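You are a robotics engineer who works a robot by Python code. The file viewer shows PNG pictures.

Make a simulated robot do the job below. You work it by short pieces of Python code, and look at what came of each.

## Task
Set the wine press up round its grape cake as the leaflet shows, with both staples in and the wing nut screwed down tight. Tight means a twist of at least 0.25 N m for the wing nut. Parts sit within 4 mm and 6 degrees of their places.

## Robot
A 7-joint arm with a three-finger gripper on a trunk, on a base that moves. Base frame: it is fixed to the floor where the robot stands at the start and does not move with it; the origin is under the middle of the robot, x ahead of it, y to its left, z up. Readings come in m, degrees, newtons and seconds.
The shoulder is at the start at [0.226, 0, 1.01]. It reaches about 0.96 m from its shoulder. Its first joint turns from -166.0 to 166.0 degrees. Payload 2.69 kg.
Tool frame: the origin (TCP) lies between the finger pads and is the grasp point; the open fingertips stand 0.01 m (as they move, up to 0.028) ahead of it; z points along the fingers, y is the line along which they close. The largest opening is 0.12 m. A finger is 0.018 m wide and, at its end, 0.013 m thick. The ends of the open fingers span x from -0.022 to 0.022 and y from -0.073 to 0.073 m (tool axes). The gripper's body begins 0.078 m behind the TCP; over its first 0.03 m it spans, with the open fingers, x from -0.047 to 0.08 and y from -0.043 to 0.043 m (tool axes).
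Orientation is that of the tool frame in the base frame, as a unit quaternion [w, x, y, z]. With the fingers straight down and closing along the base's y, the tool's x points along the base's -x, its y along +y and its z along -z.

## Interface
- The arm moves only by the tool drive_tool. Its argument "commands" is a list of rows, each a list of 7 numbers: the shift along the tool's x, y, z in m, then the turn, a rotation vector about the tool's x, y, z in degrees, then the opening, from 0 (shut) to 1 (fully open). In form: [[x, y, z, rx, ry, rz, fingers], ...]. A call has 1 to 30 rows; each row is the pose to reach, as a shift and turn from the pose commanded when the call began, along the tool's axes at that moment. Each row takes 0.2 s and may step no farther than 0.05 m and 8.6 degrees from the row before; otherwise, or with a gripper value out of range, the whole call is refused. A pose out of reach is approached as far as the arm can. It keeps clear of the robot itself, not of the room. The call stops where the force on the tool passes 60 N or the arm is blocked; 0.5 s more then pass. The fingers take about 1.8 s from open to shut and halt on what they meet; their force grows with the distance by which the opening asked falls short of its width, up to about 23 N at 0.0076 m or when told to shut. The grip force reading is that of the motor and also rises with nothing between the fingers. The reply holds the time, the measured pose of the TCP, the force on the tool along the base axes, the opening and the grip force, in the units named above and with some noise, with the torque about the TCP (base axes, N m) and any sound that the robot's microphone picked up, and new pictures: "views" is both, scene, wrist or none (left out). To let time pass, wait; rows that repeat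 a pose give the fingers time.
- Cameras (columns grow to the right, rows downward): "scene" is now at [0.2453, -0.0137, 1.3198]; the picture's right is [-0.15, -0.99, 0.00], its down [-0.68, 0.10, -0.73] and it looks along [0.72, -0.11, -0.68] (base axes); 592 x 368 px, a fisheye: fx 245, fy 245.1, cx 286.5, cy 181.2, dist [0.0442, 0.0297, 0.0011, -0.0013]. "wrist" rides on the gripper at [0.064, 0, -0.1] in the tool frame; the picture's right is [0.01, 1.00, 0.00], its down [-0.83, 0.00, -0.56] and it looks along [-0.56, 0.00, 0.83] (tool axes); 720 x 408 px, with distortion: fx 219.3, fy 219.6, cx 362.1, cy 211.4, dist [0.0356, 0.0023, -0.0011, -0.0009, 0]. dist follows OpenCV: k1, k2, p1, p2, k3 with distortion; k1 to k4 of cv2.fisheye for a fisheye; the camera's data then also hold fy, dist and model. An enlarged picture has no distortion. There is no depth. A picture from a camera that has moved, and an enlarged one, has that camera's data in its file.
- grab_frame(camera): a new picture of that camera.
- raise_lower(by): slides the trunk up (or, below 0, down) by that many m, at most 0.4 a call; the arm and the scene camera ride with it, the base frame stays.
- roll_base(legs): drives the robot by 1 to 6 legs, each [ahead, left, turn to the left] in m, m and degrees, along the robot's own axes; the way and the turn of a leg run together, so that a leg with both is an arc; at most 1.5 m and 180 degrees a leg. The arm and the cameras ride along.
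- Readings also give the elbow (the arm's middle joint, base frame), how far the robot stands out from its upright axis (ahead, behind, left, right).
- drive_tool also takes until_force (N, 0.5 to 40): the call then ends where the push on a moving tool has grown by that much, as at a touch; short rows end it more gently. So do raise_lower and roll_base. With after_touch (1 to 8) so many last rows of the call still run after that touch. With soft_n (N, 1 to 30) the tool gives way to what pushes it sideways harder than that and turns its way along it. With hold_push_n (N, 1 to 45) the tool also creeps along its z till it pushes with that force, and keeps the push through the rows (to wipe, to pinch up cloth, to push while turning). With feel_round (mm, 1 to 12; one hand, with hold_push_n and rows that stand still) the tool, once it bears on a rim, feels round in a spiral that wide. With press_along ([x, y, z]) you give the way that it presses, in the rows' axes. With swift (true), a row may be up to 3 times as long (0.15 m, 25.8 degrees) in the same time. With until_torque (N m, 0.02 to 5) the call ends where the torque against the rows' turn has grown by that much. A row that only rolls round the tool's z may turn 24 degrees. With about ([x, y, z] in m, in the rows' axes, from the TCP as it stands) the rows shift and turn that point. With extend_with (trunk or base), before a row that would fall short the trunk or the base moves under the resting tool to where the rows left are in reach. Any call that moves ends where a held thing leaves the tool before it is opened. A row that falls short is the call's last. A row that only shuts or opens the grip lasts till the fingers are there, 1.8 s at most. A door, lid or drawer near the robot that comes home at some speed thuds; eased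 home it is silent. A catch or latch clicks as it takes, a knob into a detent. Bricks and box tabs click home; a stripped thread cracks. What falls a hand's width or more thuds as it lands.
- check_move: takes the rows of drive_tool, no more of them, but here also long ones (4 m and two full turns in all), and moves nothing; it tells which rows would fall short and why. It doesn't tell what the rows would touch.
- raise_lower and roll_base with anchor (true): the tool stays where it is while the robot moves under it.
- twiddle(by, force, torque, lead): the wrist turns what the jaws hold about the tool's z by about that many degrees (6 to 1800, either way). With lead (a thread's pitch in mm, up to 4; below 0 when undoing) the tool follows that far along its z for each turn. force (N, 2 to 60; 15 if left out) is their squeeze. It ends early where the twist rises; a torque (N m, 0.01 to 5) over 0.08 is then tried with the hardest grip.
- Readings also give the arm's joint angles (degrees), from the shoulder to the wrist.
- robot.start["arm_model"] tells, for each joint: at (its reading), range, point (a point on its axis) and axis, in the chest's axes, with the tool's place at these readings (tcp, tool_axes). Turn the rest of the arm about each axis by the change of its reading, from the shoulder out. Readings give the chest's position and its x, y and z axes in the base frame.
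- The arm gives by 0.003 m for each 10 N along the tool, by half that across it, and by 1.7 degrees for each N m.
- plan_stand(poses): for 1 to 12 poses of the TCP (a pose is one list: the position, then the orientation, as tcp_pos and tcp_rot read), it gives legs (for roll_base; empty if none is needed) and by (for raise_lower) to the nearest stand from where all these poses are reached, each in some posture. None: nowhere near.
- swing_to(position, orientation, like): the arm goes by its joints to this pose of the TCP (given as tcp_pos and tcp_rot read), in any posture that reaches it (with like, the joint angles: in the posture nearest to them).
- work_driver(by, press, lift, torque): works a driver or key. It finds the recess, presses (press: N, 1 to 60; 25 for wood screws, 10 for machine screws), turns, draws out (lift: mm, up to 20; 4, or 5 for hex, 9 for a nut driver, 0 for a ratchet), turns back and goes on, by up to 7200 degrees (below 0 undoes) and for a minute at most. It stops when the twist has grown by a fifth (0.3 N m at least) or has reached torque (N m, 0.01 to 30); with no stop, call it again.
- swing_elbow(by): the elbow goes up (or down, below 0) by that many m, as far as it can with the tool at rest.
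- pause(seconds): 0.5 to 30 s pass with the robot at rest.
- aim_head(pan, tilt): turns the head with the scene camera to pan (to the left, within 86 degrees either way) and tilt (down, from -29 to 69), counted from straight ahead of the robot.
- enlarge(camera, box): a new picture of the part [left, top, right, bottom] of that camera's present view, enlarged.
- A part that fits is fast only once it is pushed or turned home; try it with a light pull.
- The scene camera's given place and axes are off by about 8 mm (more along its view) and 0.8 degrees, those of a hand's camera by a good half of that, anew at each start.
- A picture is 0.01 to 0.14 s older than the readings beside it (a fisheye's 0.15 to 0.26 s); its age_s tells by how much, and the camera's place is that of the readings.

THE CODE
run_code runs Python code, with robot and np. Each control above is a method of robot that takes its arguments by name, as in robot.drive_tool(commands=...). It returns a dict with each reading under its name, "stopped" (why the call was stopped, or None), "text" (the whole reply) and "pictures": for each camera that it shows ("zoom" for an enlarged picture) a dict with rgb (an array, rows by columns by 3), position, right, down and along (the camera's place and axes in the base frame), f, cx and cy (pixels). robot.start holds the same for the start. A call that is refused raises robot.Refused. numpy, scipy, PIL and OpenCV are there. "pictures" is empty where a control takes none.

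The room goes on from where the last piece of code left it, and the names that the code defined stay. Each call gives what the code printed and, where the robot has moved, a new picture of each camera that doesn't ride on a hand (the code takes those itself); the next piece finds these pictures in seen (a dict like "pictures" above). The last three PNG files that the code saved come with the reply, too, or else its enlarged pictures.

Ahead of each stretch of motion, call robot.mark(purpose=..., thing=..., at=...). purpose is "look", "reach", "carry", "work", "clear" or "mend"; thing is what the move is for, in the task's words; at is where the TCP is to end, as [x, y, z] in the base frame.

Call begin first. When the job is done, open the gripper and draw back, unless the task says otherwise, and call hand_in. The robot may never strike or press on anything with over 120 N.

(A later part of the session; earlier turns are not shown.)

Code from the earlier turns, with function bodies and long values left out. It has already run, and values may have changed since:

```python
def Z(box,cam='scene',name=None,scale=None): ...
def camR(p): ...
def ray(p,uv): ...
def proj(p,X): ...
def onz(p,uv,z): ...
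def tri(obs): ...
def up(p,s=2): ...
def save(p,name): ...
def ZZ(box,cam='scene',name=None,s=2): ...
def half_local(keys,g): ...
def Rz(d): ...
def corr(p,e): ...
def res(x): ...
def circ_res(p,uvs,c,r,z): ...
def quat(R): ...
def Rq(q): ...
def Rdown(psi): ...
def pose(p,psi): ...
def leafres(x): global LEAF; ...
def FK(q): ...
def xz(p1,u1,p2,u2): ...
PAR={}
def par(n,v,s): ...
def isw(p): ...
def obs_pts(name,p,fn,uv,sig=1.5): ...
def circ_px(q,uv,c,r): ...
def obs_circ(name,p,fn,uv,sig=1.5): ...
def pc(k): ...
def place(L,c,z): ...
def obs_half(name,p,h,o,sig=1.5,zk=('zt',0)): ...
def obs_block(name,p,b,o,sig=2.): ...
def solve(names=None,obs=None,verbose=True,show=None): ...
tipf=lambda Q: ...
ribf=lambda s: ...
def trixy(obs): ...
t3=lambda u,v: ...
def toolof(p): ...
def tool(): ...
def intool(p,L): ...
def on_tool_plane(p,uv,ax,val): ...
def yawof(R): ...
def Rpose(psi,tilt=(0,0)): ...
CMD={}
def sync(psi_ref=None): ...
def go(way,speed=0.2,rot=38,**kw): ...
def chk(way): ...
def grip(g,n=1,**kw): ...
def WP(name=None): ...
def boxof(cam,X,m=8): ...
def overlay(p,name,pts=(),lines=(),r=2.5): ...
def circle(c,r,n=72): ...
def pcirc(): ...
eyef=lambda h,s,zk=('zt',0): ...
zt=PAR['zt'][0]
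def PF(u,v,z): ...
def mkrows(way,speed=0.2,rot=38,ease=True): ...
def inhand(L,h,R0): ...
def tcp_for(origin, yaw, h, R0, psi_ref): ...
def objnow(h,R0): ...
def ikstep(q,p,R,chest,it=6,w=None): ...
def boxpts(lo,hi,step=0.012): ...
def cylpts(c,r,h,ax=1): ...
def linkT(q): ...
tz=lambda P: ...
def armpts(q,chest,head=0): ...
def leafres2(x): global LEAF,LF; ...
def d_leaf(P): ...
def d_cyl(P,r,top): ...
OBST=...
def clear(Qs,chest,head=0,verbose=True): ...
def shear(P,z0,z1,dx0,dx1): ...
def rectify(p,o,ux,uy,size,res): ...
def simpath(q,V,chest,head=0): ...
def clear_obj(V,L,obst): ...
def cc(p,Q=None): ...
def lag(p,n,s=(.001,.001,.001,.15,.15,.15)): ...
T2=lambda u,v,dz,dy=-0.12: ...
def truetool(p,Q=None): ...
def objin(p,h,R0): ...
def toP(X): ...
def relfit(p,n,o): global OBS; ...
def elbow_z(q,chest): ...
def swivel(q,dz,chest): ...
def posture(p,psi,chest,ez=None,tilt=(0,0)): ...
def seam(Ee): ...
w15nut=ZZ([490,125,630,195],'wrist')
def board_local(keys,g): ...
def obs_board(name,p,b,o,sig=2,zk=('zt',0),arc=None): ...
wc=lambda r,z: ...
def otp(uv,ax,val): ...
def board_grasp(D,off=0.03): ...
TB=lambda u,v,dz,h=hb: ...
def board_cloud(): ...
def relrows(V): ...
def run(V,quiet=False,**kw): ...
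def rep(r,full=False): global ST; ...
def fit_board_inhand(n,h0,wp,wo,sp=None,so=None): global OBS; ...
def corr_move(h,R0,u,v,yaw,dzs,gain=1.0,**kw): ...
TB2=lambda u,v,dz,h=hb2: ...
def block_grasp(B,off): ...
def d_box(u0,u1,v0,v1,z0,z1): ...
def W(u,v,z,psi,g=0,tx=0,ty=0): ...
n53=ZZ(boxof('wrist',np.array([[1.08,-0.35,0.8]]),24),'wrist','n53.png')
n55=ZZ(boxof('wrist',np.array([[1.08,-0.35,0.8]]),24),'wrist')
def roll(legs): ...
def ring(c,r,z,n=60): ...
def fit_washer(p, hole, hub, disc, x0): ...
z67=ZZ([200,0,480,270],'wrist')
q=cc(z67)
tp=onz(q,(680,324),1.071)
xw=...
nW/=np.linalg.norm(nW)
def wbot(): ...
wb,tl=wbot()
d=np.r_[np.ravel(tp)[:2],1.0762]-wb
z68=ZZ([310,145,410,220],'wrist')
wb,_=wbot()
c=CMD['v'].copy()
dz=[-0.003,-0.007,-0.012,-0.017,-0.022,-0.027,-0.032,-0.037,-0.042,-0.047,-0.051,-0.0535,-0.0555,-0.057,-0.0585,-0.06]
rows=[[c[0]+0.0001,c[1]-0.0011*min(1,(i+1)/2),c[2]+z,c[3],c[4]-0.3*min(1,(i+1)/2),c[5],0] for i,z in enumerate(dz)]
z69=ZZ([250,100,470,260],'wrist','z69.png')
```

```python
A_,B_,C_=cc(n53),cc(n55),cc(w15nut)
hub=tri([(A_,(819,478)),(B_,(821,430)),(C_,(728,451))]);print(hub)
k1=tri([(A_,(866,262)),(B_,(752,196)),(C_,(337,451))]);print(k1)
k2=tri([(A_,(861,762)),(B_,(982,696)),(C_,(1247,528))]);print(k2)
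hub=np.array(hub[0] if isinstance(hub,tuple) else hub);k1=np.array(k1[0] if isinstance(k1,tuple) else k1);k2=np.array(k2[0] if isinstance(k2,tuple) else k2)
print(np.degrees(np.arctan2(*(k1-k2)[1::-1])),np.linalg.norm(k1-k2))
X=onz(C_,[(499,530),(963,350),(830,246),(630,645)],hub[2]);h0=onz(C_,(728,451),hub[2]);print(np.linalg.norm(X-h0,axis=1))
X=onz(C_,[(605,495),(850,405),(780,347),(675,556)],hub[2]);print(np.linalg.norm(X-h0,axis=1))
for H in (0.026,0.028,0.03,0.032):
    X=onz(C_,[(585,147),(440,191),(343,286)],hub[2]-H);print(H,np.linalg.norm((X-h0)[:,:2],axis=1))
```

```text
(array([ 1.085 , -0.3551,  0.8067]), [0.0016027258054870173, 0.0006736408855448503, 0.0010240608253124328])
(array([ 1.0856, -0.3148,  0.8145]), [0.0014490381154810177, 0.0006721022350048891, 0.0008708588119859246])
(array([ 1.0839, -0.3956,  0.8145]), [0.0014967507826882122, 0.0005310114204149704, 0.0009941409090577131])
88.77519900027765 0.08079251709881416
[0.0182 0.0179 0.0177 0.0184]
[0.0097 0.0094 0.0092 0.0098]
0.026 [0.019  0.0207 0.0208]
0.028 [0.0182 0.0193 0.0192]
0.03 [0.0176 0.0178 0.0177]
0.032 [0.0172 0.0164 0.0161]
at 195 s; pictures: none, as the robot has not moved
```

```python
c=CMD['v'].copy();chest=np.array(ST['chest position']);q0=np.array(ST['joint angles'])
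gN=np.array([1.085,-0.355,0.8218,88.8,0,0])
way=[[c[0]-0.002,c[1],c[2]+0.03,c[3],c[4],c[5],.48],[c[0]+0.02,c[1]-0.01,1.125,c[3]+8,1,-10,.48],[0.98,-0.13,1.115,45,0,-7,.48],[1.065,-0.27,1.05,72,0,-3,.48],[gN[0]-0.001,gN[1]+0.004,0.95,86,0,0,.46],[gN[0]-0.001,gN[1],0.895,gN[3],0,0,.46]]
V=mkrows(way);Q=simpath(q0,V,chest);print(np.round(Q[-4:]));b=clear(Q,chest);r=chk(way)
print([clear(q,chest,verbose=False)['leaf'][:2] for q in Q])
for sw in (0.08,0.10,0.12):
    q1=swivel(Q[-1],sw,chest);Q2=simpath(q1,np.linspace(V[-1,:6],gN,5)[1:],chest);print(sw,np.round(q1),np.round(Q2[-1]),elbow_z(Q2[-1],chest));clear(Q2,chest)
```

```text
[[ -20.  106.   91.   57.   76.   98. -123.]
 [ -20.  104.   92.   59.   77.   95. -126.]
 [ -21.  102.   93.   60.   78.   94. -128.]
 [ -21.  102.   93.   60.   78.   93. -128.]]
{'leaf': (0.026, 'fing', 9), 'spindle': (0.0, 'fing', 0), 'basket': (0.077, 'fing', 0), 'rwall': (0.367, 'wrist', 18), 'bwall': (0.064, 'wrist', 18)}
19 every row is in reach
[(0.193, 'fing'), (0.197, 'fing'), (0.181, 'fing'), (0.147, 'fing'), (0.11, 'fing'), (0.077, 'fing'), (0.052, 'fing'), (0.043, 'fing'), (0.03, 'fing'), (0.026, 'fing'), (0.044, 'fing'), (0.065, 'fing'), (0.081, 'fing'), (0.094, 'fing'), (0.097, 'body'), (0.082, 'fore'), (0.061, 'fore'), (0.047, 'fore'), (0.042, 'fore')]
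0.08 [ -15.  118.  126.   60.   47.   78. -120.] [ -16.  111.  125.   63.   54.   72. -123.] [ 0.7805 -0.1813  1.1463]
{'leaf': (0.023, 'fore', 3), 'spindle': (0.16, 'elbow', 3), 'basket': (0.159, 'elbow', 3), 'rwall': (0.367, 'wrist', 3), 'bwall': (0.064, 'wrist', 3)}
0.1 [ -10.  122.  138.   60.   36.   74. -116.] [ -13.  114.  132.   63.   47.   70. -121.] [ 0.7778 -0.1941  1.1601]
{'leaf': (0.029, 'fore', 3), 'spindle': (0.181, 'elbow', 3), 'basket': (0.175, 'elbow', 3), 'rwall': (0.367, 'wrist', 1), 'bwall': (0.064, 'wrist', 3)}
0.12 [  -8.  124.  143.   60.   31.   72. -114.] [ -13.  114.  132.   63.   46.   69. -120.] [ 0.7775 -0.1955  1.1614]
{'leaf': (0.03, 'fore', 3), 'spindle': (0.184, 'elbow', 3), 'basket': (0.176, 'elbow', 3), 'rwall': (0.367, 'wrist', 1), 'bwall': (0.064, 'wrist', 3)}
at 195 s; pictures: scene
```

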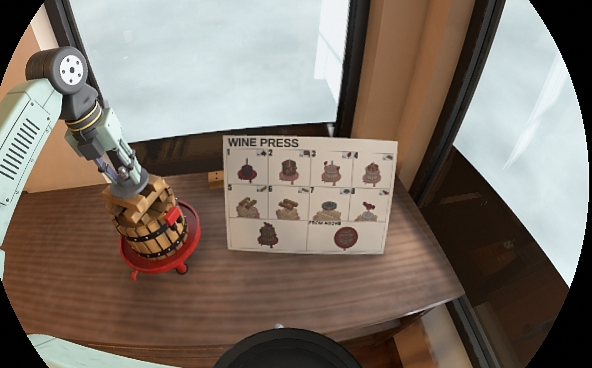

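```python
way=[[c[0]-0.002,c[1],c[2]+0.03,c[3],c[4],c[5],.48],[c[0]+0.015,c[1]-0.005,1.125,c[3]+8,1,-10,.48],[0.995,-0.12,1.122,45,0,-8,.48],[1.068,-0.27,1.06,72,0,-4,.48],[gN[0]-0.001,gN[1]+0.004,0.95,86,0,0,.46],[gN[0]-0.001,gN[1],0.888,gN[3],0,0,.46]]
V=mkrows(way);Q=simpath(q0,V,chest);print(np.round(Q[:,3]));b=clear(Q,chest);r=chk(way)
assert 'every row' in r['text'] and b['leaf'][0]>0.03
robot.mark(purpose='clear',thing='washer',at=[float(x) for x in c[:3]])
r=run([[c[0],c[1],c[2]-0.0006,c[3],c[4],c[5],0],[c[0],c[1],c[2]-0.0006,c[3],c[4],c[5],0.48]])
assert r['grip_width']>0.052
z70=ZZ([250,100,470,260],'wrist')
robot.mark(purpose='reach',thing='wing nut',at=[float(x) for x in gN[:3]])
r=go(way)
clear(np.array(ST['joint angles']),np.array(ST['chest position']))
z71=ZZ([260,70,460,250],'wrist');overlay(z71,'z71.png',[k1,k2],[ring(hub,0.018,zt+0.03),ring(hub,0.0095,zt+0.03)])
s71=ZZ(boxof('scene',np.array([PF(u,v,z) for u in (-.05,.05) for v in (-.05,.05) for z in (1.0,1.08)]),2),'scene','s71.png')
```

```text
[98. 91. 87. 84. 81. 78. 75. 71. 68. 65. 62. 59. 57. 56. 55. 57. 59. 60. 61.]
{'leaf': (0.036, 'fore', 18), 'spindle': (0.0, 'fing', 0), 'basket': (0.078, 'fing', 0), 'rwall': (0.367, 'wrist', 18), 'bwall': (0.064, 'wrist', 18)}
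19 every row is in reach
time: 196.1 | tcp_pos: [0.8447, 0.039, 1.0686] | force: [0.0, 0.0, -0.2] | ft_torque: [0.01, 0.01, -0.01] | grip_width: 0.0574 | gripper_force: 0.1 | joint angles: [-89.5, 105.9, 63.5, 98.9, 73.0, 101.3, -23.6] | elbow: [0.4717, 0.0963, 1.1499] | joints allow a turn about the tool's z of: [190.0, -70.0]
   cmd [  0.8428   0.0352   1.067    8.0066   1.37   -11.9   ] meas [  0.8455   0.0394   1.0674   7.8981   0.8489 -11.6174]
time: 200.3 | tcp_pos: [1.0856, -0.3515, 0.8917] | force: [-0.2, -0.4, -0.9] | ft_torque: [-0.01, 0.0, -0.01] | grip_width: 0.0544 | gripper_force: 0.0 | joint angles: [-19.6, 105.2, 100.5, 59.9, 71.4, 88.9, -126.7] | elbow: [0.7819, -0.1577, 1.1237] | joints allow a turn about the tool's z of: [300.0, -50.0]
   cmd [ 1.084 -0.355  0.888 88.8    0.     0.   ] meas [ 1.0848 -0.3518  0.8912 88.675  -0.2914  0.1938]
{'leaf': (0.051, 'fore', 0), 'spindle': (0.137, 'elbow', 0), 'basket': (0.118, 'elbow', 0), 'rwall': (0.361, 'wrist', 0), 'bwall': (0.063, 'wrist', 0)}
at 200 s; pictures: scene, z71.png, s71.png
```

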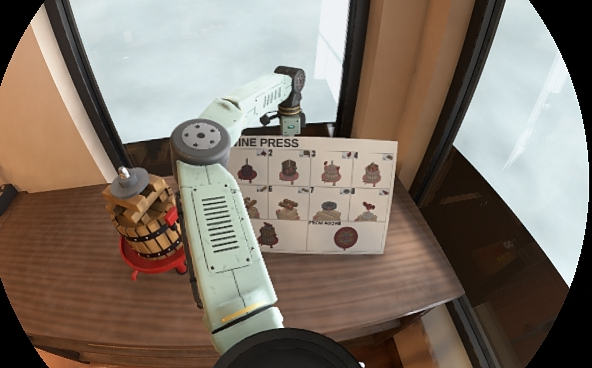

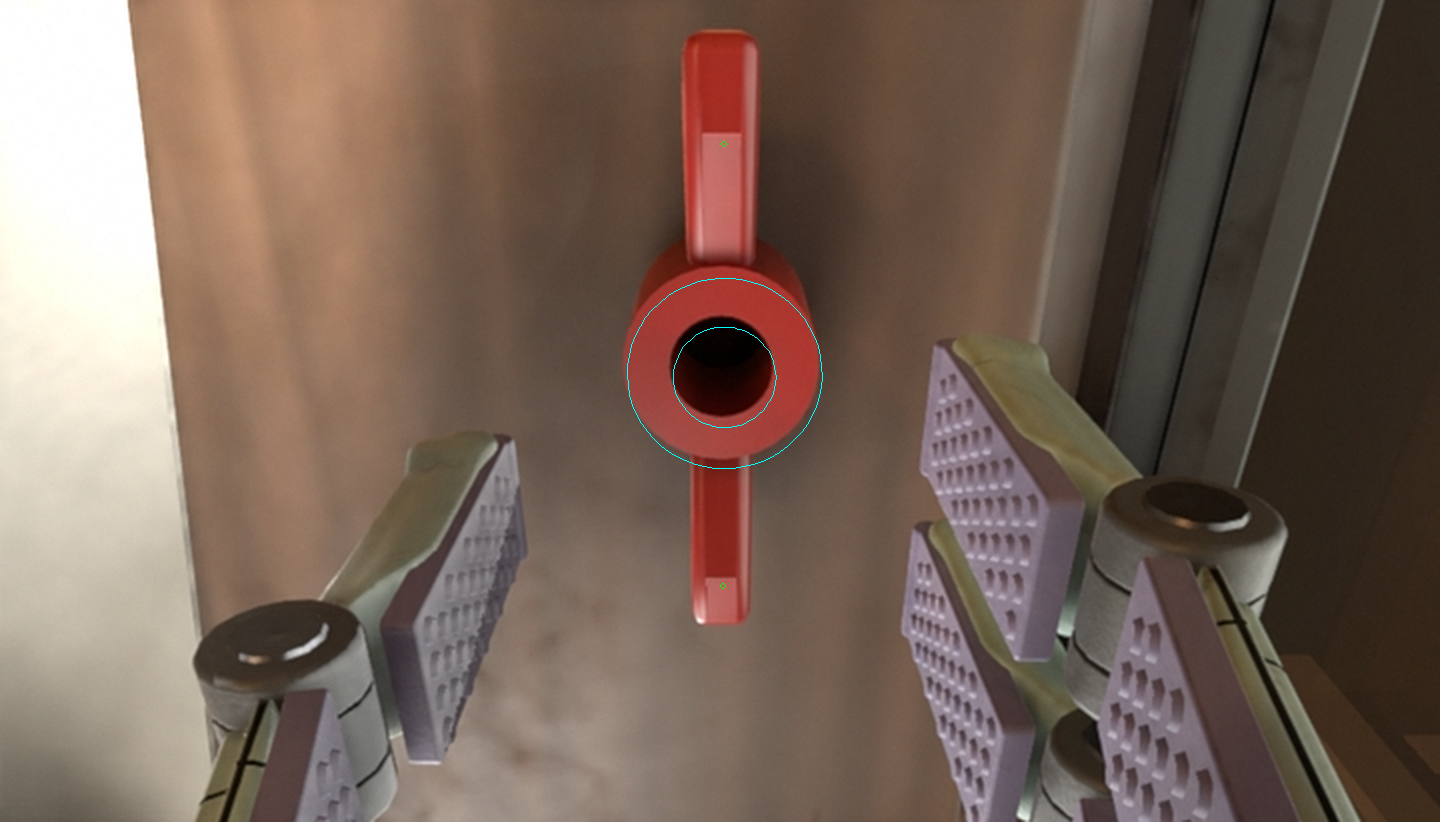

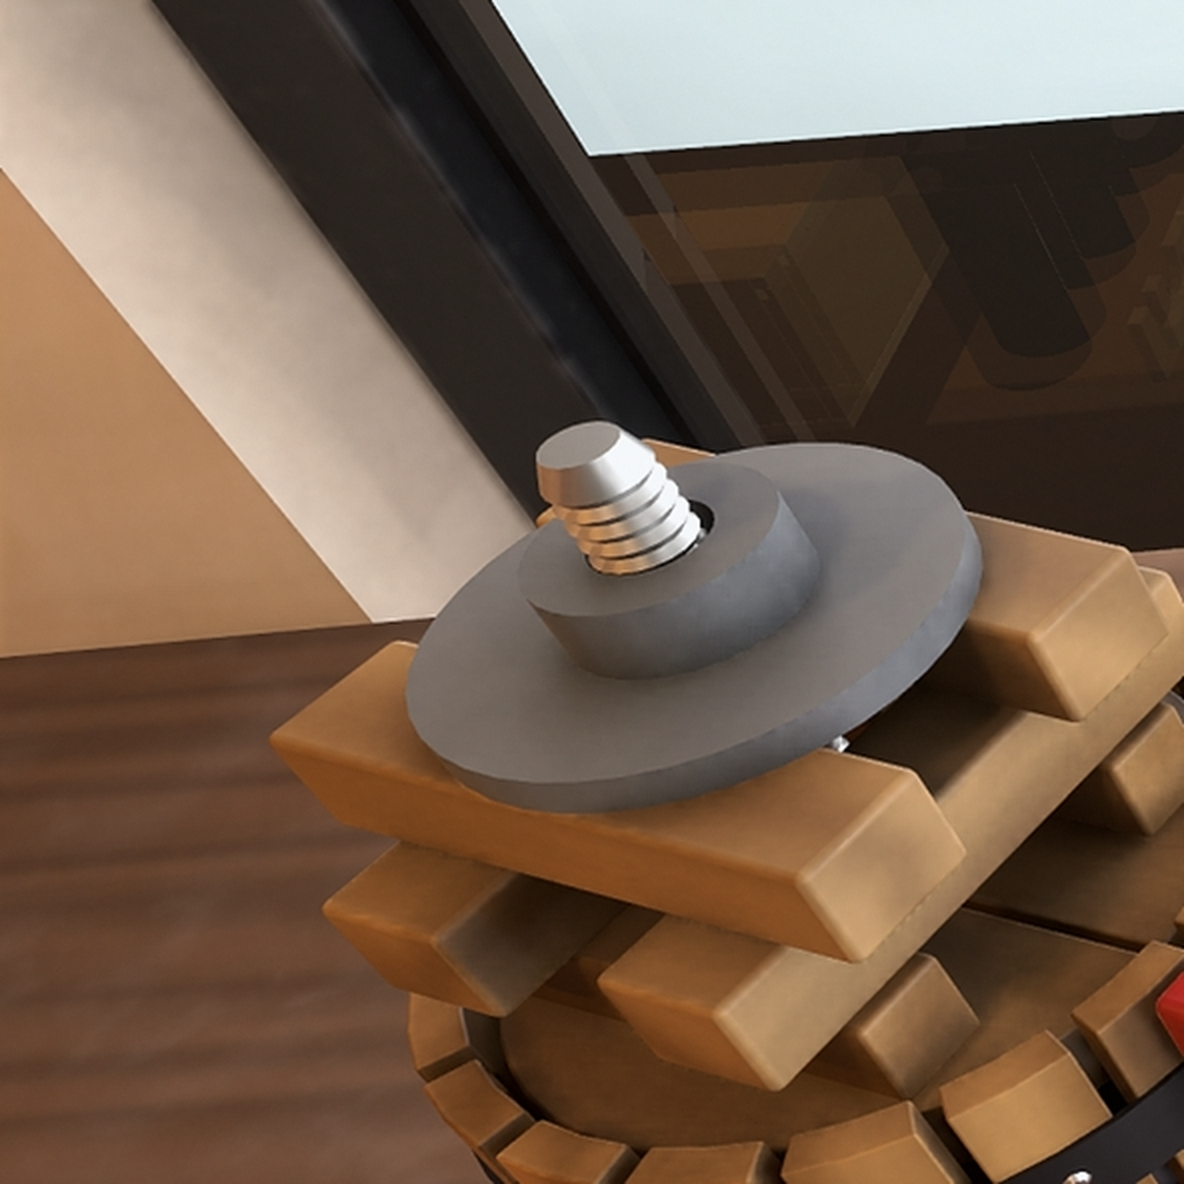

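```python
q=cc(z71);Hn=onz(q,[(670,367),(773,367),(721.5,316),(721.5,417),(623,362),(819,362),(721,266),(721,458)],zt+0.03).mean(0);print(Hn)
m=sync();c=CMD['v'].copy();d=np.r_[Hn[:2],0.8218]-m[:3];print(d)
r=robot.swing_elbow(by=0.08);rep(r);print(sync())
chest=np.array(ST['chest position']);q0=np.array(ST['joint angles'])
V=np.array([list(c[:3]+d*f)+[c[3],0,0,g] for f,g in ((.3,.46),(.65,.46),(.9,.44),(1,.43))])
Q=simpath(q0,V,chest);b=clear(Q,chest);assert b['leaf'][0]>0.022
r=run(V);clear(np.array(ST['joint angles']),np.array(ST['chest position']))
z72=ZZ([260,70,460,270],'wrist','z72.png')
```

```text
[ 1.0844 -0.3527  0.8078]
[-0.0004 -0.0009 -0.0694]
time: 201.7 | tcp_pos: [1.0843, -0.3534, 0.8913] | force: [-0.1, 0.6, -0.1] | ft_torque: [0.02, 0.0, 0.01] | grip_width: 0.0544 | gripper_force: 0.2 | joint angles: [-10.6, 121.0, 135.4, 60.0, 38.4, 74.3, -116.4] | elbow: [0.762, -0.2079, 1.1992]
[ 1.085  -0.354   0.8919 88.4785 -0.317   0.0147]
{'leaf': (0.026, 'fore', 3), 'spindle': (0.18, 'elbow', 3), 'basket': (0.173, 'elbow', 3), 'rwall': (0.366, 'wrist', 2), 'bwall': (0.066, 'wrist', 3)}
time: 202.9 | tcp_pos: [1.0838, -0.352, 0.8219] | force: [-0.7, -0.4, 0.7] | ft_torque: [0.03, 0.0, 0.01] | grip_width: 0.0516 | gripper_force: 0.0 | joint angles: [-15.1, 111.7, 125.2, 63.0, 52.9, 71.7, -122.9] | elbow: [0.7813, -0.1803, 1.15] | joints allow a turn about the tool's z of: [300.0, -50.0]
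   cmd [ 1.0836 -0.3559  0.8186 88.8     0.      0.    ] meas [ 1.0836 -0.3538  0.822  88.6289 -0.3204 -0.2668]
{'leaf': (0.023, 'fore', 0), 'spindle': (0.164, 'elbow', 0), 'basket': (0.162, 'elbow', 0), 'rwall': (0.361, 'wrist', 0), 'bwall': (0.066, 'wrist', 0)}
at 203 s; pictures: scene, z72.png
```

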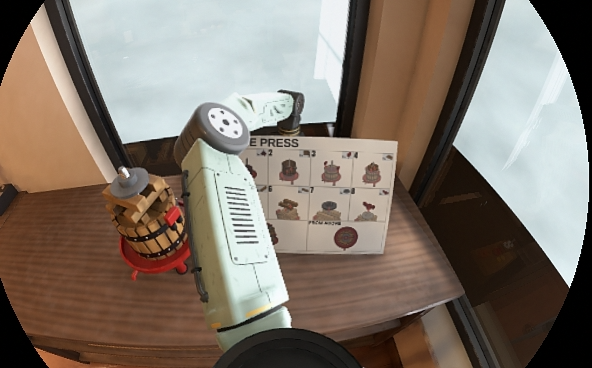

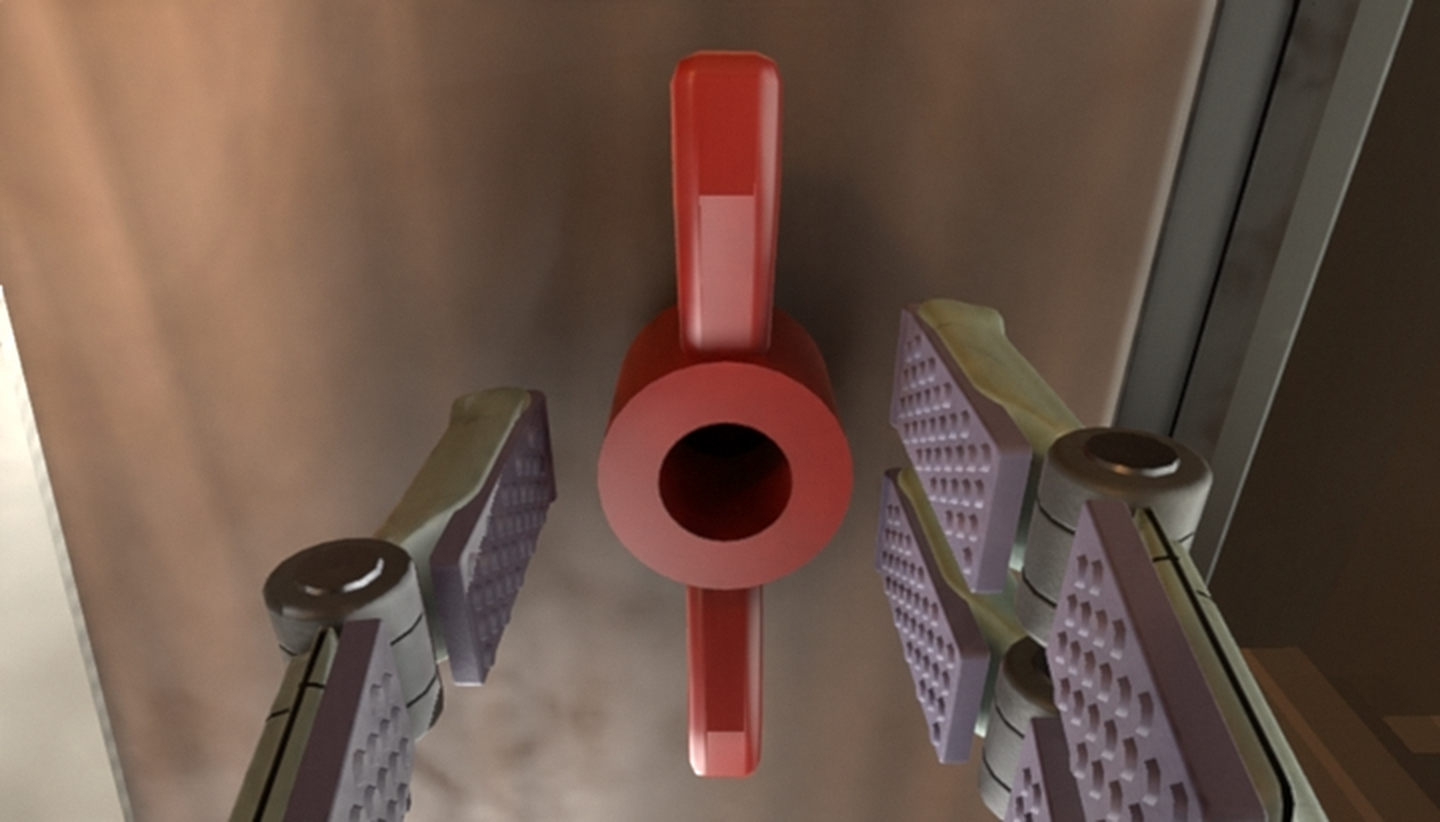

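```python
from scipy.optimize import least_squares
def fit_nut(p,hole,hubp,zz):
    A=on_tool_plane(p,hole,2,zz);B=on_tool_plane(p,hubp,2,zz)
    s=least_squares(lambda x:np.r_[np.linalg.norm(A[:,:2]-x[:2],axis=1)-x[2],np.linalg.norm(B[:,:2]-x[:2],axis=1)-x[3]]*1e3,[0,0,.01,.018]);return s.x
for zz in (0.012,0.0142,0.016):
    print(zz,fit_nut(z72,[(659,482),(792,482),(725.5,423),(725.5,541)],[(598,475),(853,475),(725.5,362),(725.5,589)],zz),on_tool_plane(z72,[(726,195),(725,731)],2,zz-0.0078)[:,:2].tolist())
x=fit_nut(z72,[(659,482),(792,482),(725.5,423),(725.5,541)],[(598,475),(853,475),(725.5,362),(725.5,589)],0.0142)
t,R=tool();d=R@np.r_[x[0]+0.0005,x[1]+0.0003,0];print(d);c=CMD['v'].copy()
r=run([[c[0]+d[0],c[1]+d[1],c[2],c[3],0,0,0.38],[c[0]+d[0],c[1]+d[1],c[2],c[3],0,0,0]])
z73=ZZ([260,70,460,270],'wrist','z73.png')
```

```text
0.012 [0.0013 0.0002 0.0092 0.0175] [[0.04029902132956979, 7.307934701757622e-05], [-0.03747362133102236, 0.0001958277710320947]]
0.0142 [0.0001 0.0002 0.0093 0.0179] [[0.039880060903655555, 9.123400228209253e-05], [-0.03952399235053168, 0.00021655727874386938]]
0.016 [-0.0008  0.0003  0.0095  0.0182] [[0.03953727510063482, 0.00010608781113487849], [-0.041201568639221114, 0.00023351778505350325]]
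[ 0.0006  0.0006 -0.    ]
time: 204.2 | tcp_pos: [1.0854, -0.3539, 0.8227] | force: [0.4, 0.0, -0.5] | ft_torque: [0.0, 0.0, -0.01] | grip_width: 0.0344 | gripper_force: 23.0 | joint angles: [-15.7, 110.8, 123.4, 62.9, 54.8, 72.5, -123.4] | elbow: [0.7792, -0.1769, 1.1452] | joints allow a turn about the tool's z of: [300.0, -50.0]
   cmd [ 1.0841 -0.3553  0.8186 88.8     0.      0.    ] meas [ 1.0847 -0.3534  0.8222 88.5725 -0.2461 -0.2939]
at 204 s; pictures: scene, z73.png
```

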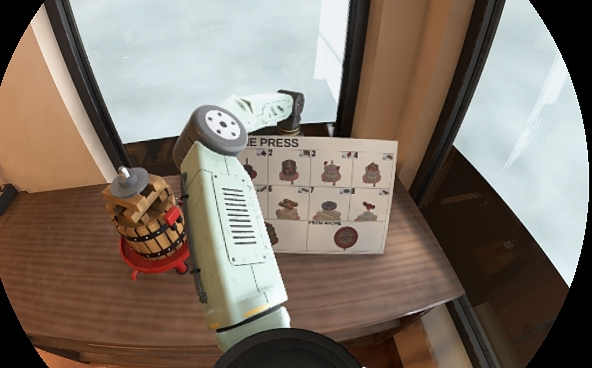

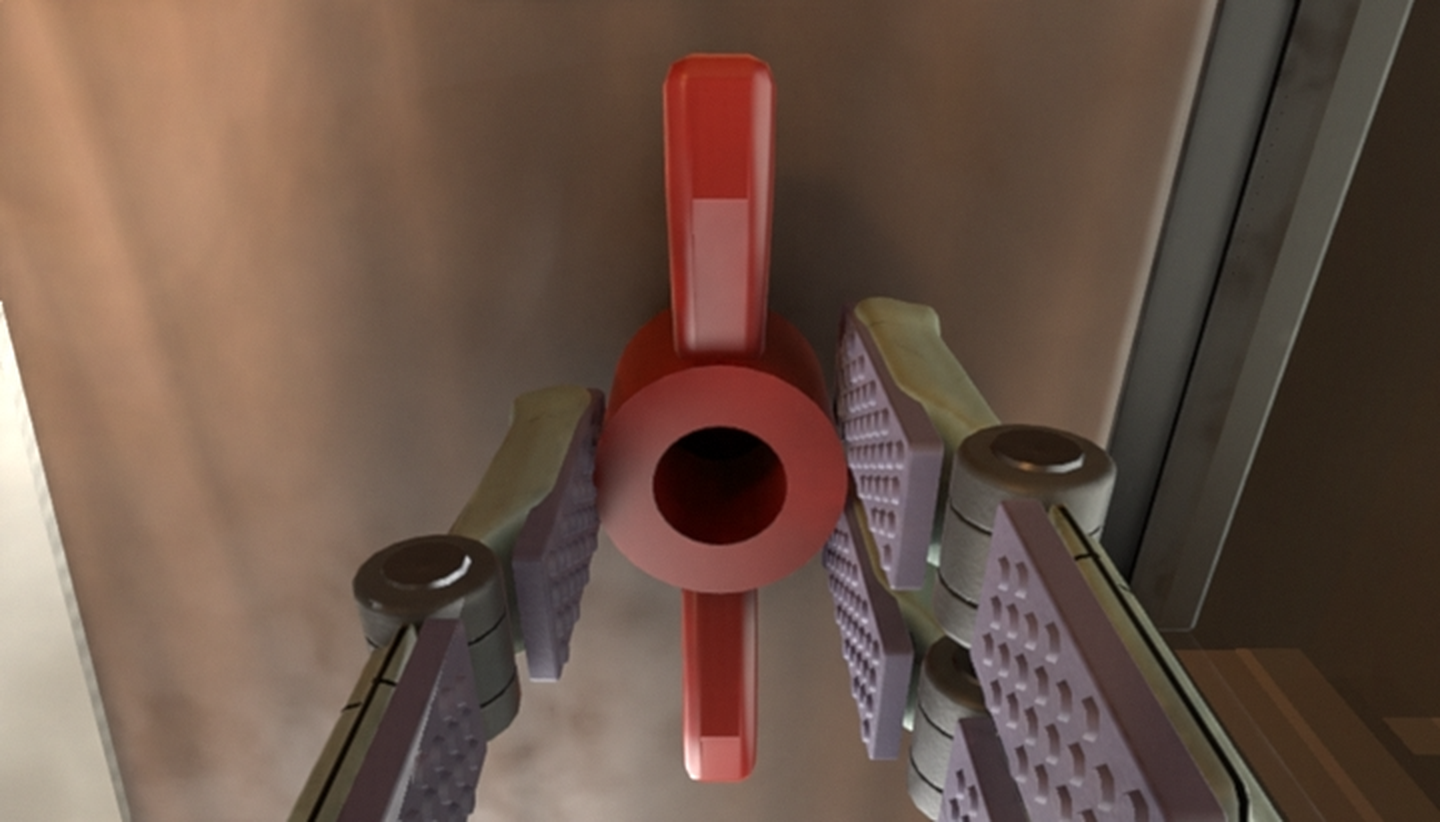

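```python
xn=fit_nut(z73,[(653.5,485),(787,485),(720,426),(720,545)],[(720,365),(720,593),(847,480),(612,540)],0.0142);print(xn)
hN=np.r_[xn[:2],0.0442]
Npts=np.array([[0.018*np.cos(a),0.018*np.sin(a),0.0442] for a in np.linspace(0,6.28,12)]+[[x,y,z] for x in (-.054,-.036,.036,.054) for y in (-.006,.006) for z in (0.006,0.034)])
c=CMD['v'].copy();chest=np.array(ST['chest position']);q0=np.array(ST['joint angles'])
way=[[c[0],c[1],0.92,90,0,0,0],[1.07,-0.28,1.05,100,0,-4,0],[1.02,-0.11,1.125,118,0,-7,0],[0.91,0.0,1.132,138,0,-2,0],[0.8475,0.037,1.124,148,0,0,0]]
V=mkrows(way,speed=0.18);Q=simpath(q0,V,chest);print(np.round(Q[-3:]));b=clear(Q,chest);clear_obj(V,Npts,OBST);r=chk(way)
print([clear(q,chest,verbose=False)['leaf'][:2] for q in Q])
r2=chk(way+[[0.8475,0.037,1.108,148,0,0,0],[0.8475,0.037,1.106,0,0,0,0],[0.8475,0.037,1.104,-170,0,0,0]])
assert 'every row' in r['text'] and b['leaf'][0]>0.02
robot.mark(purpose='carry',thing='wing nut',at=[0.8487,0.0392,1.108])
r=run(V)
def nbot():
    t,R=tool();return t+R@hN,np.degrees(-R[:2,2])
print(nbot())
z74=ZZ([260,90,460,250],'wrist');nb=nbot()[0]
overlay(z74,'z74.png',[],[ring(nb,0.0209,1.047),ring(nb,0.0458,1.031),ring(nb,0.0063,1.071)])
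s74=ZZ(boxof('scene',np.array([PF(u,v,z) for u in (-.03,.03) for v in (-.03,.03) for z in (1.04,1.11)]),2),'scene');overlay(s74,'s74.png',[],[ring(PAR['P'],0.0063,1.071),ring(nb,0.018,nb[2])])
```

```text
[-0.0004 -0.0005  0.0094  0.018 ]
[[ -79.  119.   72.   79.   63.  111. -154.]
 [ -81.  119.   71.   81.   63.  111. -156.]
 [ -83.  119.   71.   81.   62.  111. -157.]]
{'leaf': (0.032, 'fore', 0), 'spindle': (0.023, 'fing', 20), 'basket': (0.119, 'fing', 20), 'rwall': (0.367, 'wrist', 2), 'bwall': (0.064, 'wrist', 0)}
{'leaf': (0.0618, 10), 'spindle': (0.01, 18), 'basket': (0.1048, 19), 'rwall': (0.3656, 0), 'bwall': (0.098, 1)}
20 every row is in reach
[(0.032, 'fore'), (0.058, 'fore'), (0.085, 'fore'), (0.097, 'body'), (0.091, 'body'), (0.09, 'body'), (0.083, 'fing'), (0.073, 'fing'), (0.063, 'fing'), (0.052, 'fing'), (0.048, 'fing'), (0.056, 'fing'), (0.064, 'fing'), (0.076, 'fing'), (0.094, 'fing'), (0.117, 'fing'), (0.143, 'fing'), (0.171, 'fing'), (0.191, 'fing'), (0.204, 'fing'), (0.209, 'fing')]
30 every row is in reach
time: 208.8 | tcp_pos: [0.8488, 0.0407, 1.1245] | force: [0.1, -1.1, -2.7] | ft_torque: [-0.04, -0.02, 0.01] | grip_width: 0.0344 | gripper_force: 23.3 | joint angles: [-80.1, 114.6, 66.9, 81.1, 66.8, 114.5, -158.3] | elbow: [0.5267, 0.068, 1.1972] | joints allow a turn about the tool's z of: [330.0, 0.0]
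   cmd [  0.8475   0.037    1.124  148.       0.      -0.    ] meas [  0.8483   0.0388   1.1246 147.6746  -0.2252  -0.253 ]
(array([0.8485, 0.0379, 1.0804]), array([-0.253 ,  0.2251]))
at 209 s; pictures: scene, z74.png, s74.png
```

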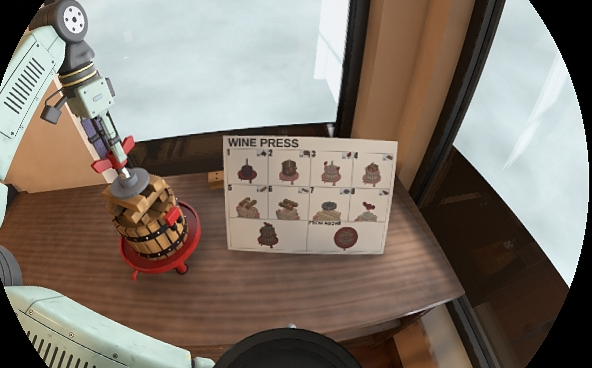

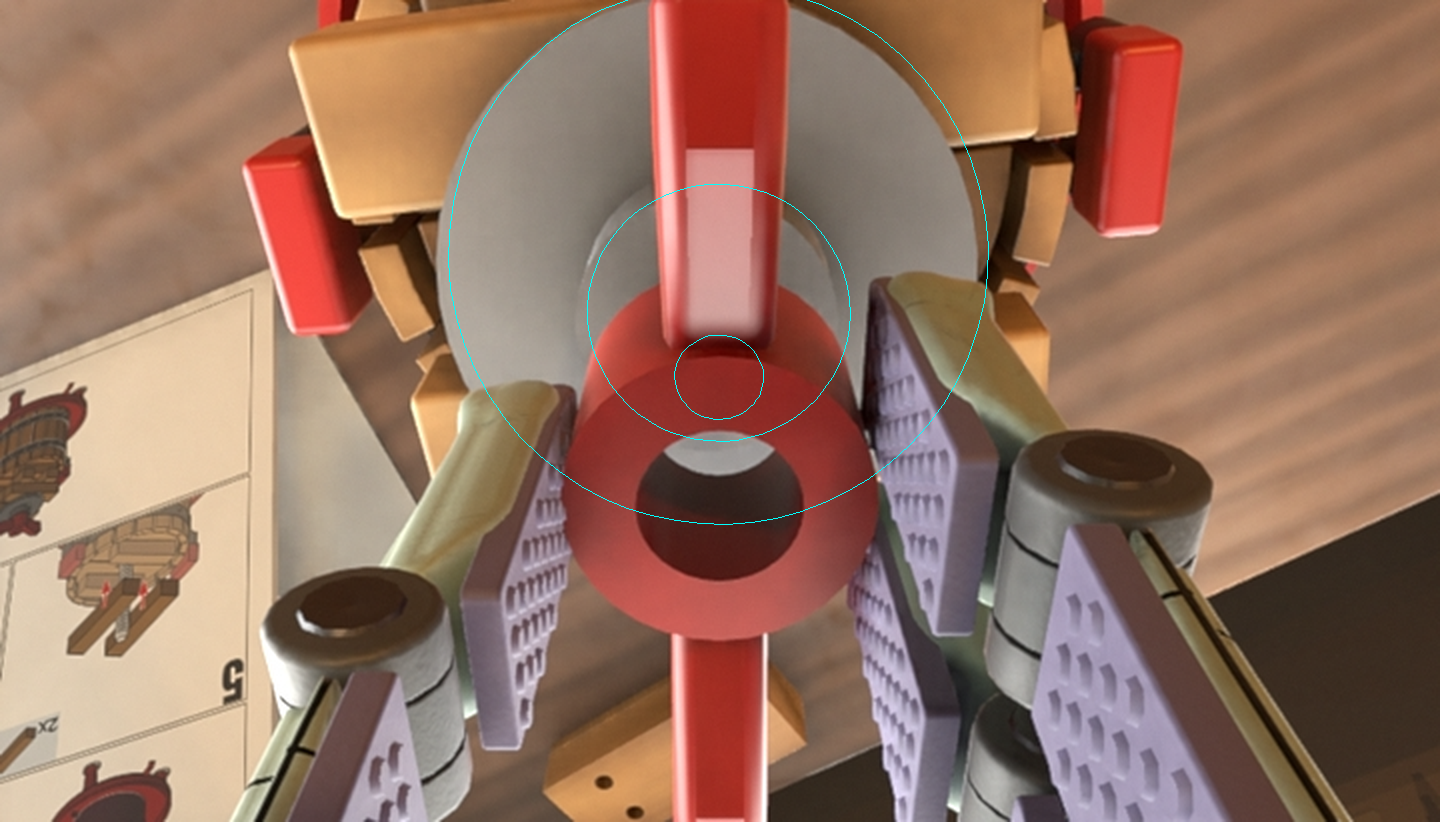

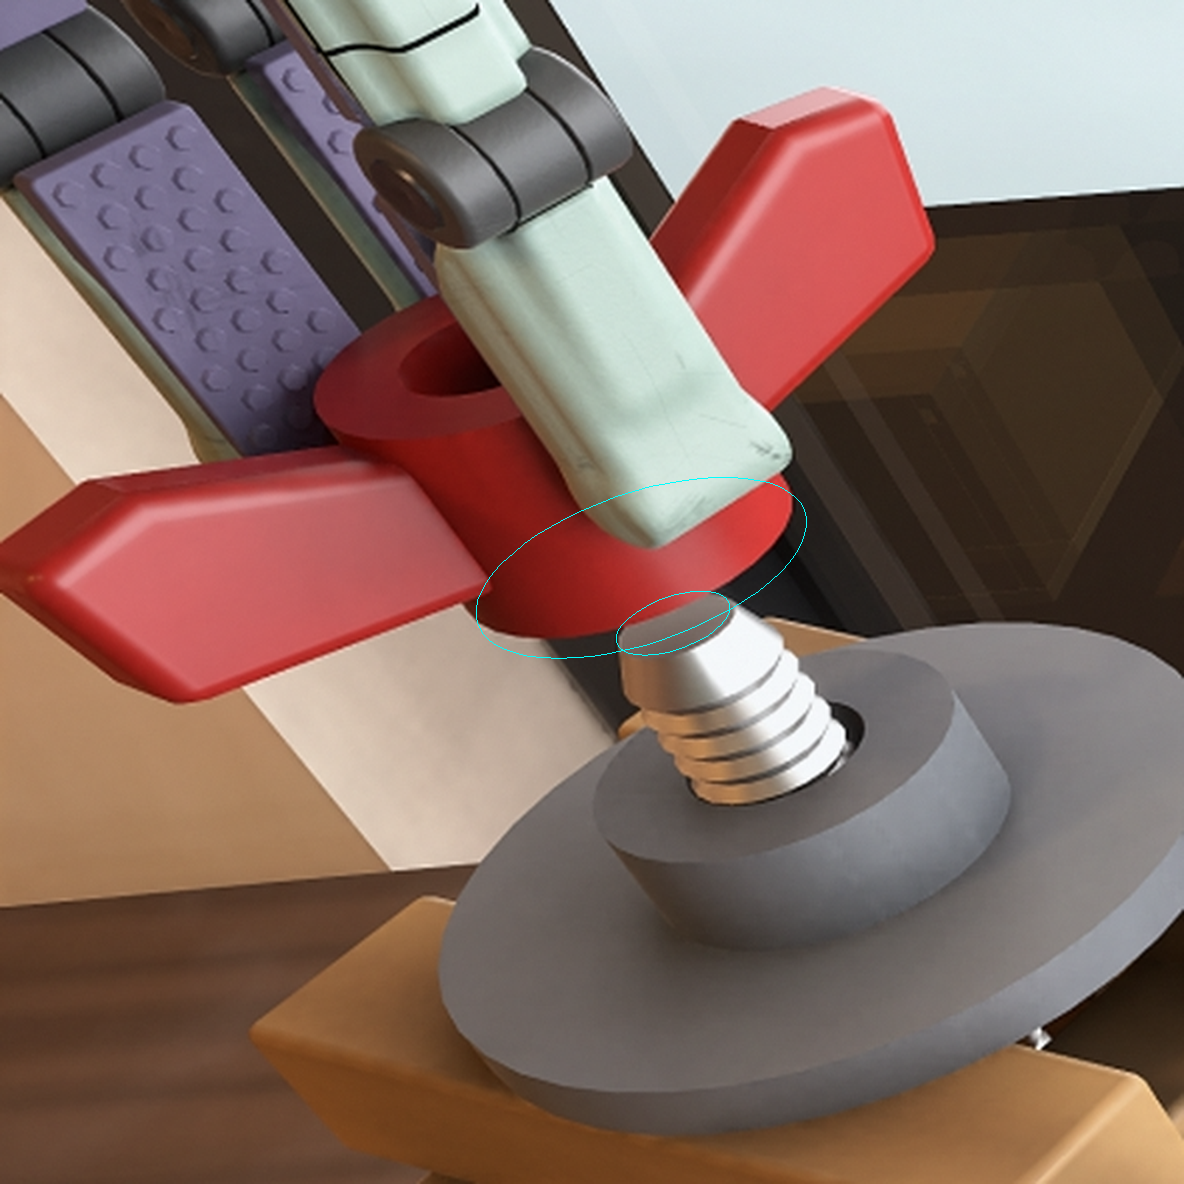

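```python
save(z70,'z70.png');save(z74,'z74.png')
def circfit(X):
    s=least_squares(lambda x:(np.linalg.norm(X[:,:2]-x[:2],axis=1)-x[2])*1e3,[*X[:,:2].mean(0),.02]);return s.x,np.round(s.fun,2)
q=cc(z74)
print(circfit(onz(q,[(437,262),(977,255),(470,388),(481,116),(560,39),(645,3),(792,9),(880,55),(945,143)],1.031)))
print(toP(onz(q,[(289,47),(336,218),(1040,137)],1.023)))
print(toP(onz(cc(z69),[(205,432),(285,268),(891,821)],1.023)),toP(onz(cc(z69),(726,499),1.071)))
```

```text
(array([0.849 , 0.0355, 0.0459]), array([ 0.16,  0.03, -0.07,  0.02, -0.15, -0.14,  0.04,  0.4 , -0.31]))
[[-0.0437 -0.0645  1.023 ]
 [-0.0172 -0.0653  1.023 ]
 [-0.016   0.0545  1.023 ]]
[[-0.0443  0.0568  1.023 ]
 [-0.018   0.0571  1.023 ]
 [-0.0444 -0.0616  1.023 ]] [[-0.0004  0.0003  1.071 ]]
at 209 s; pictures: z70.png, z74.png
```

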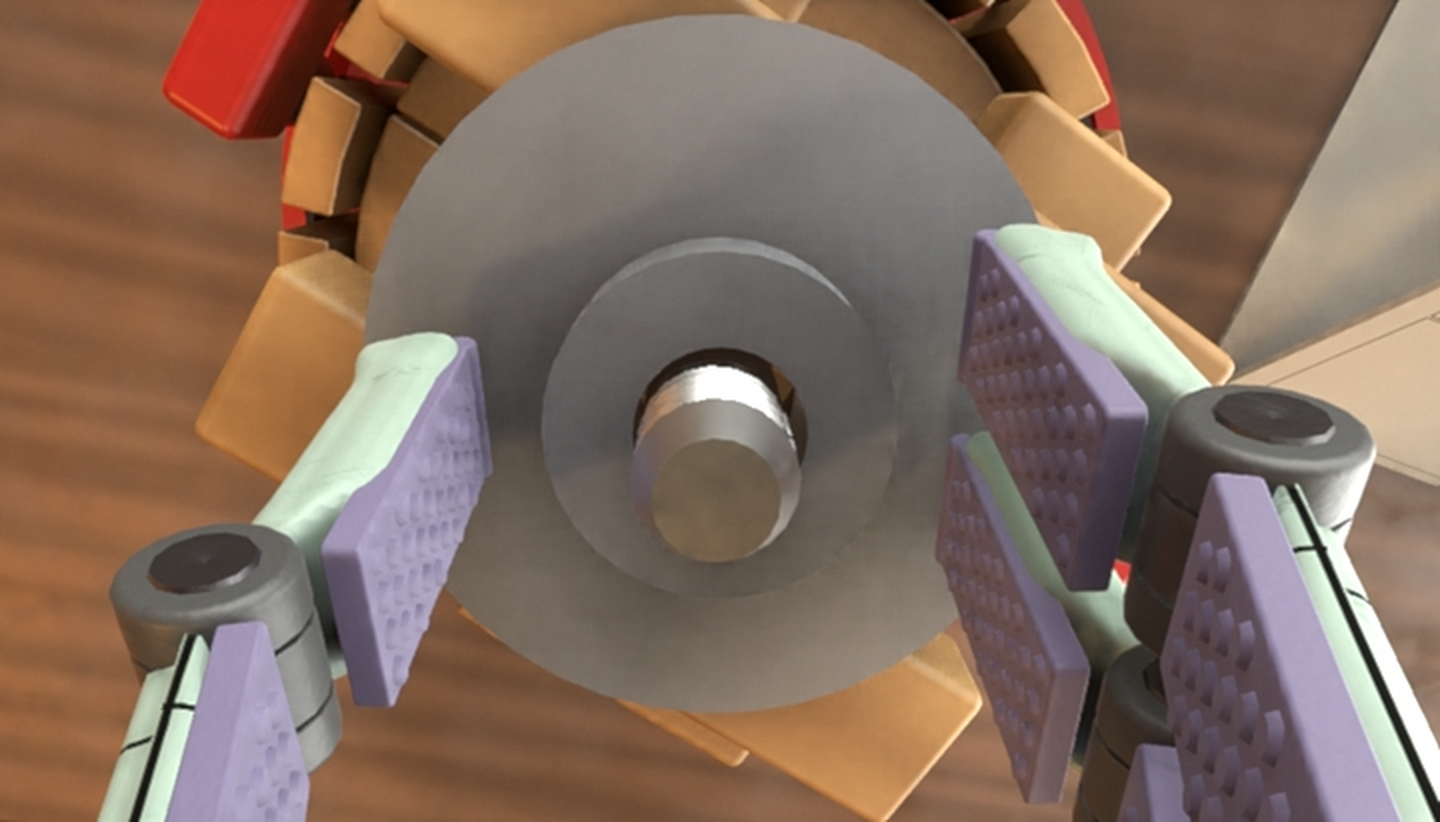

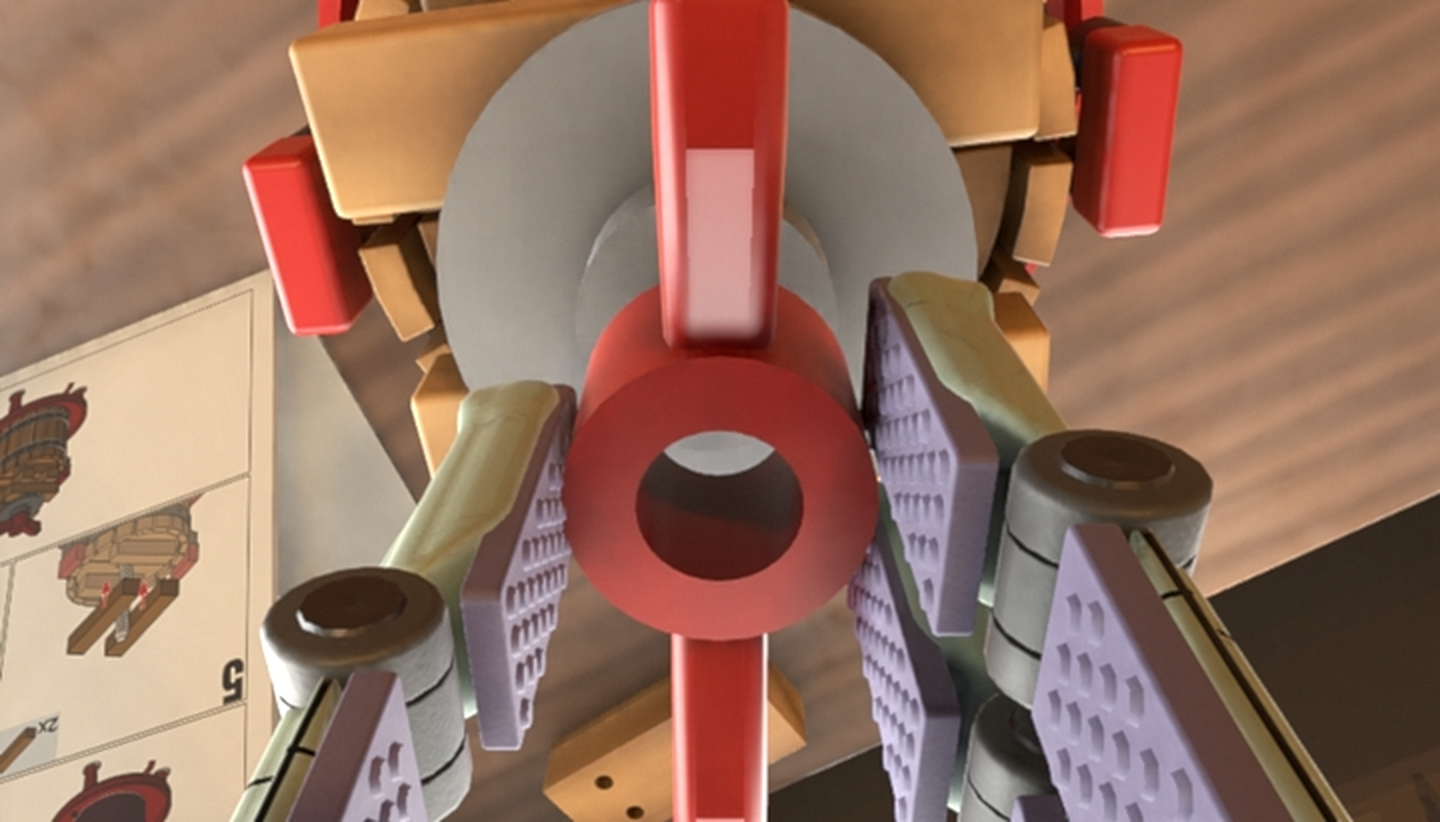

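```python
c=CMD['v'].copy()
dz=[-0.003,-0.0065,-0.0095,-0.012,-0.014,-0.016,-0.018,-0.020,-0.022,-0.024]
rows=[[c[0]-0.0005*min(1,(i+1)/2),c[1]-0.0013*min(1,(i+1)/2),c[2]+z,c[3],0,0,0] for i,z in enumerate(dz)]
r=run(rows,until_force=4)
print(nbot())
def looknut(tag):
    z=ZZ([250,60,470,270],'wrist','z%s.png'%tag)
    s=ZZ(boxof('scene',np.array([PF(u,v,z_) for u in (-.04,.04) for v in (-.04,.04) for z_ in (1.02,1.11)]),2),'scene','s%s.png'%tag);return z,s
z75,s75=looknut(75)
```

```text
time: 210.8 | tcp_pos: [0.8475, 0.0401, 1.1082] | force: [-1.1, -1.9, -4.6] | ft_torque: [0.05, -0.05, -0.03] | grip_width: 0.0344 | gripper_force: 22.6 | joint angles: [-81.1, 113.4, 67.5, 84.0, 67.2, 112.9, -159.3] | elbow: [0.5205, 0.073, 1.1901] | joints allow a turn about the tool's z of: [330.0, 0.0] | stopped in row 8: the force on the tool changed by as much as was asked; the commanded pose now lies on the row's line, as far along as the tool got
   cmd [  0.847    0.0357   1.109  148.       0.       0.    ] meas [  0.8479   0.0373   1.109  147.5891  -0.0161  -0.1632]
(array([0.8482, 0.0366, 1.0648]), array([-0.1632,  0.0161]))
at 211 s; pictures: scene, z75.png, s75.png
```

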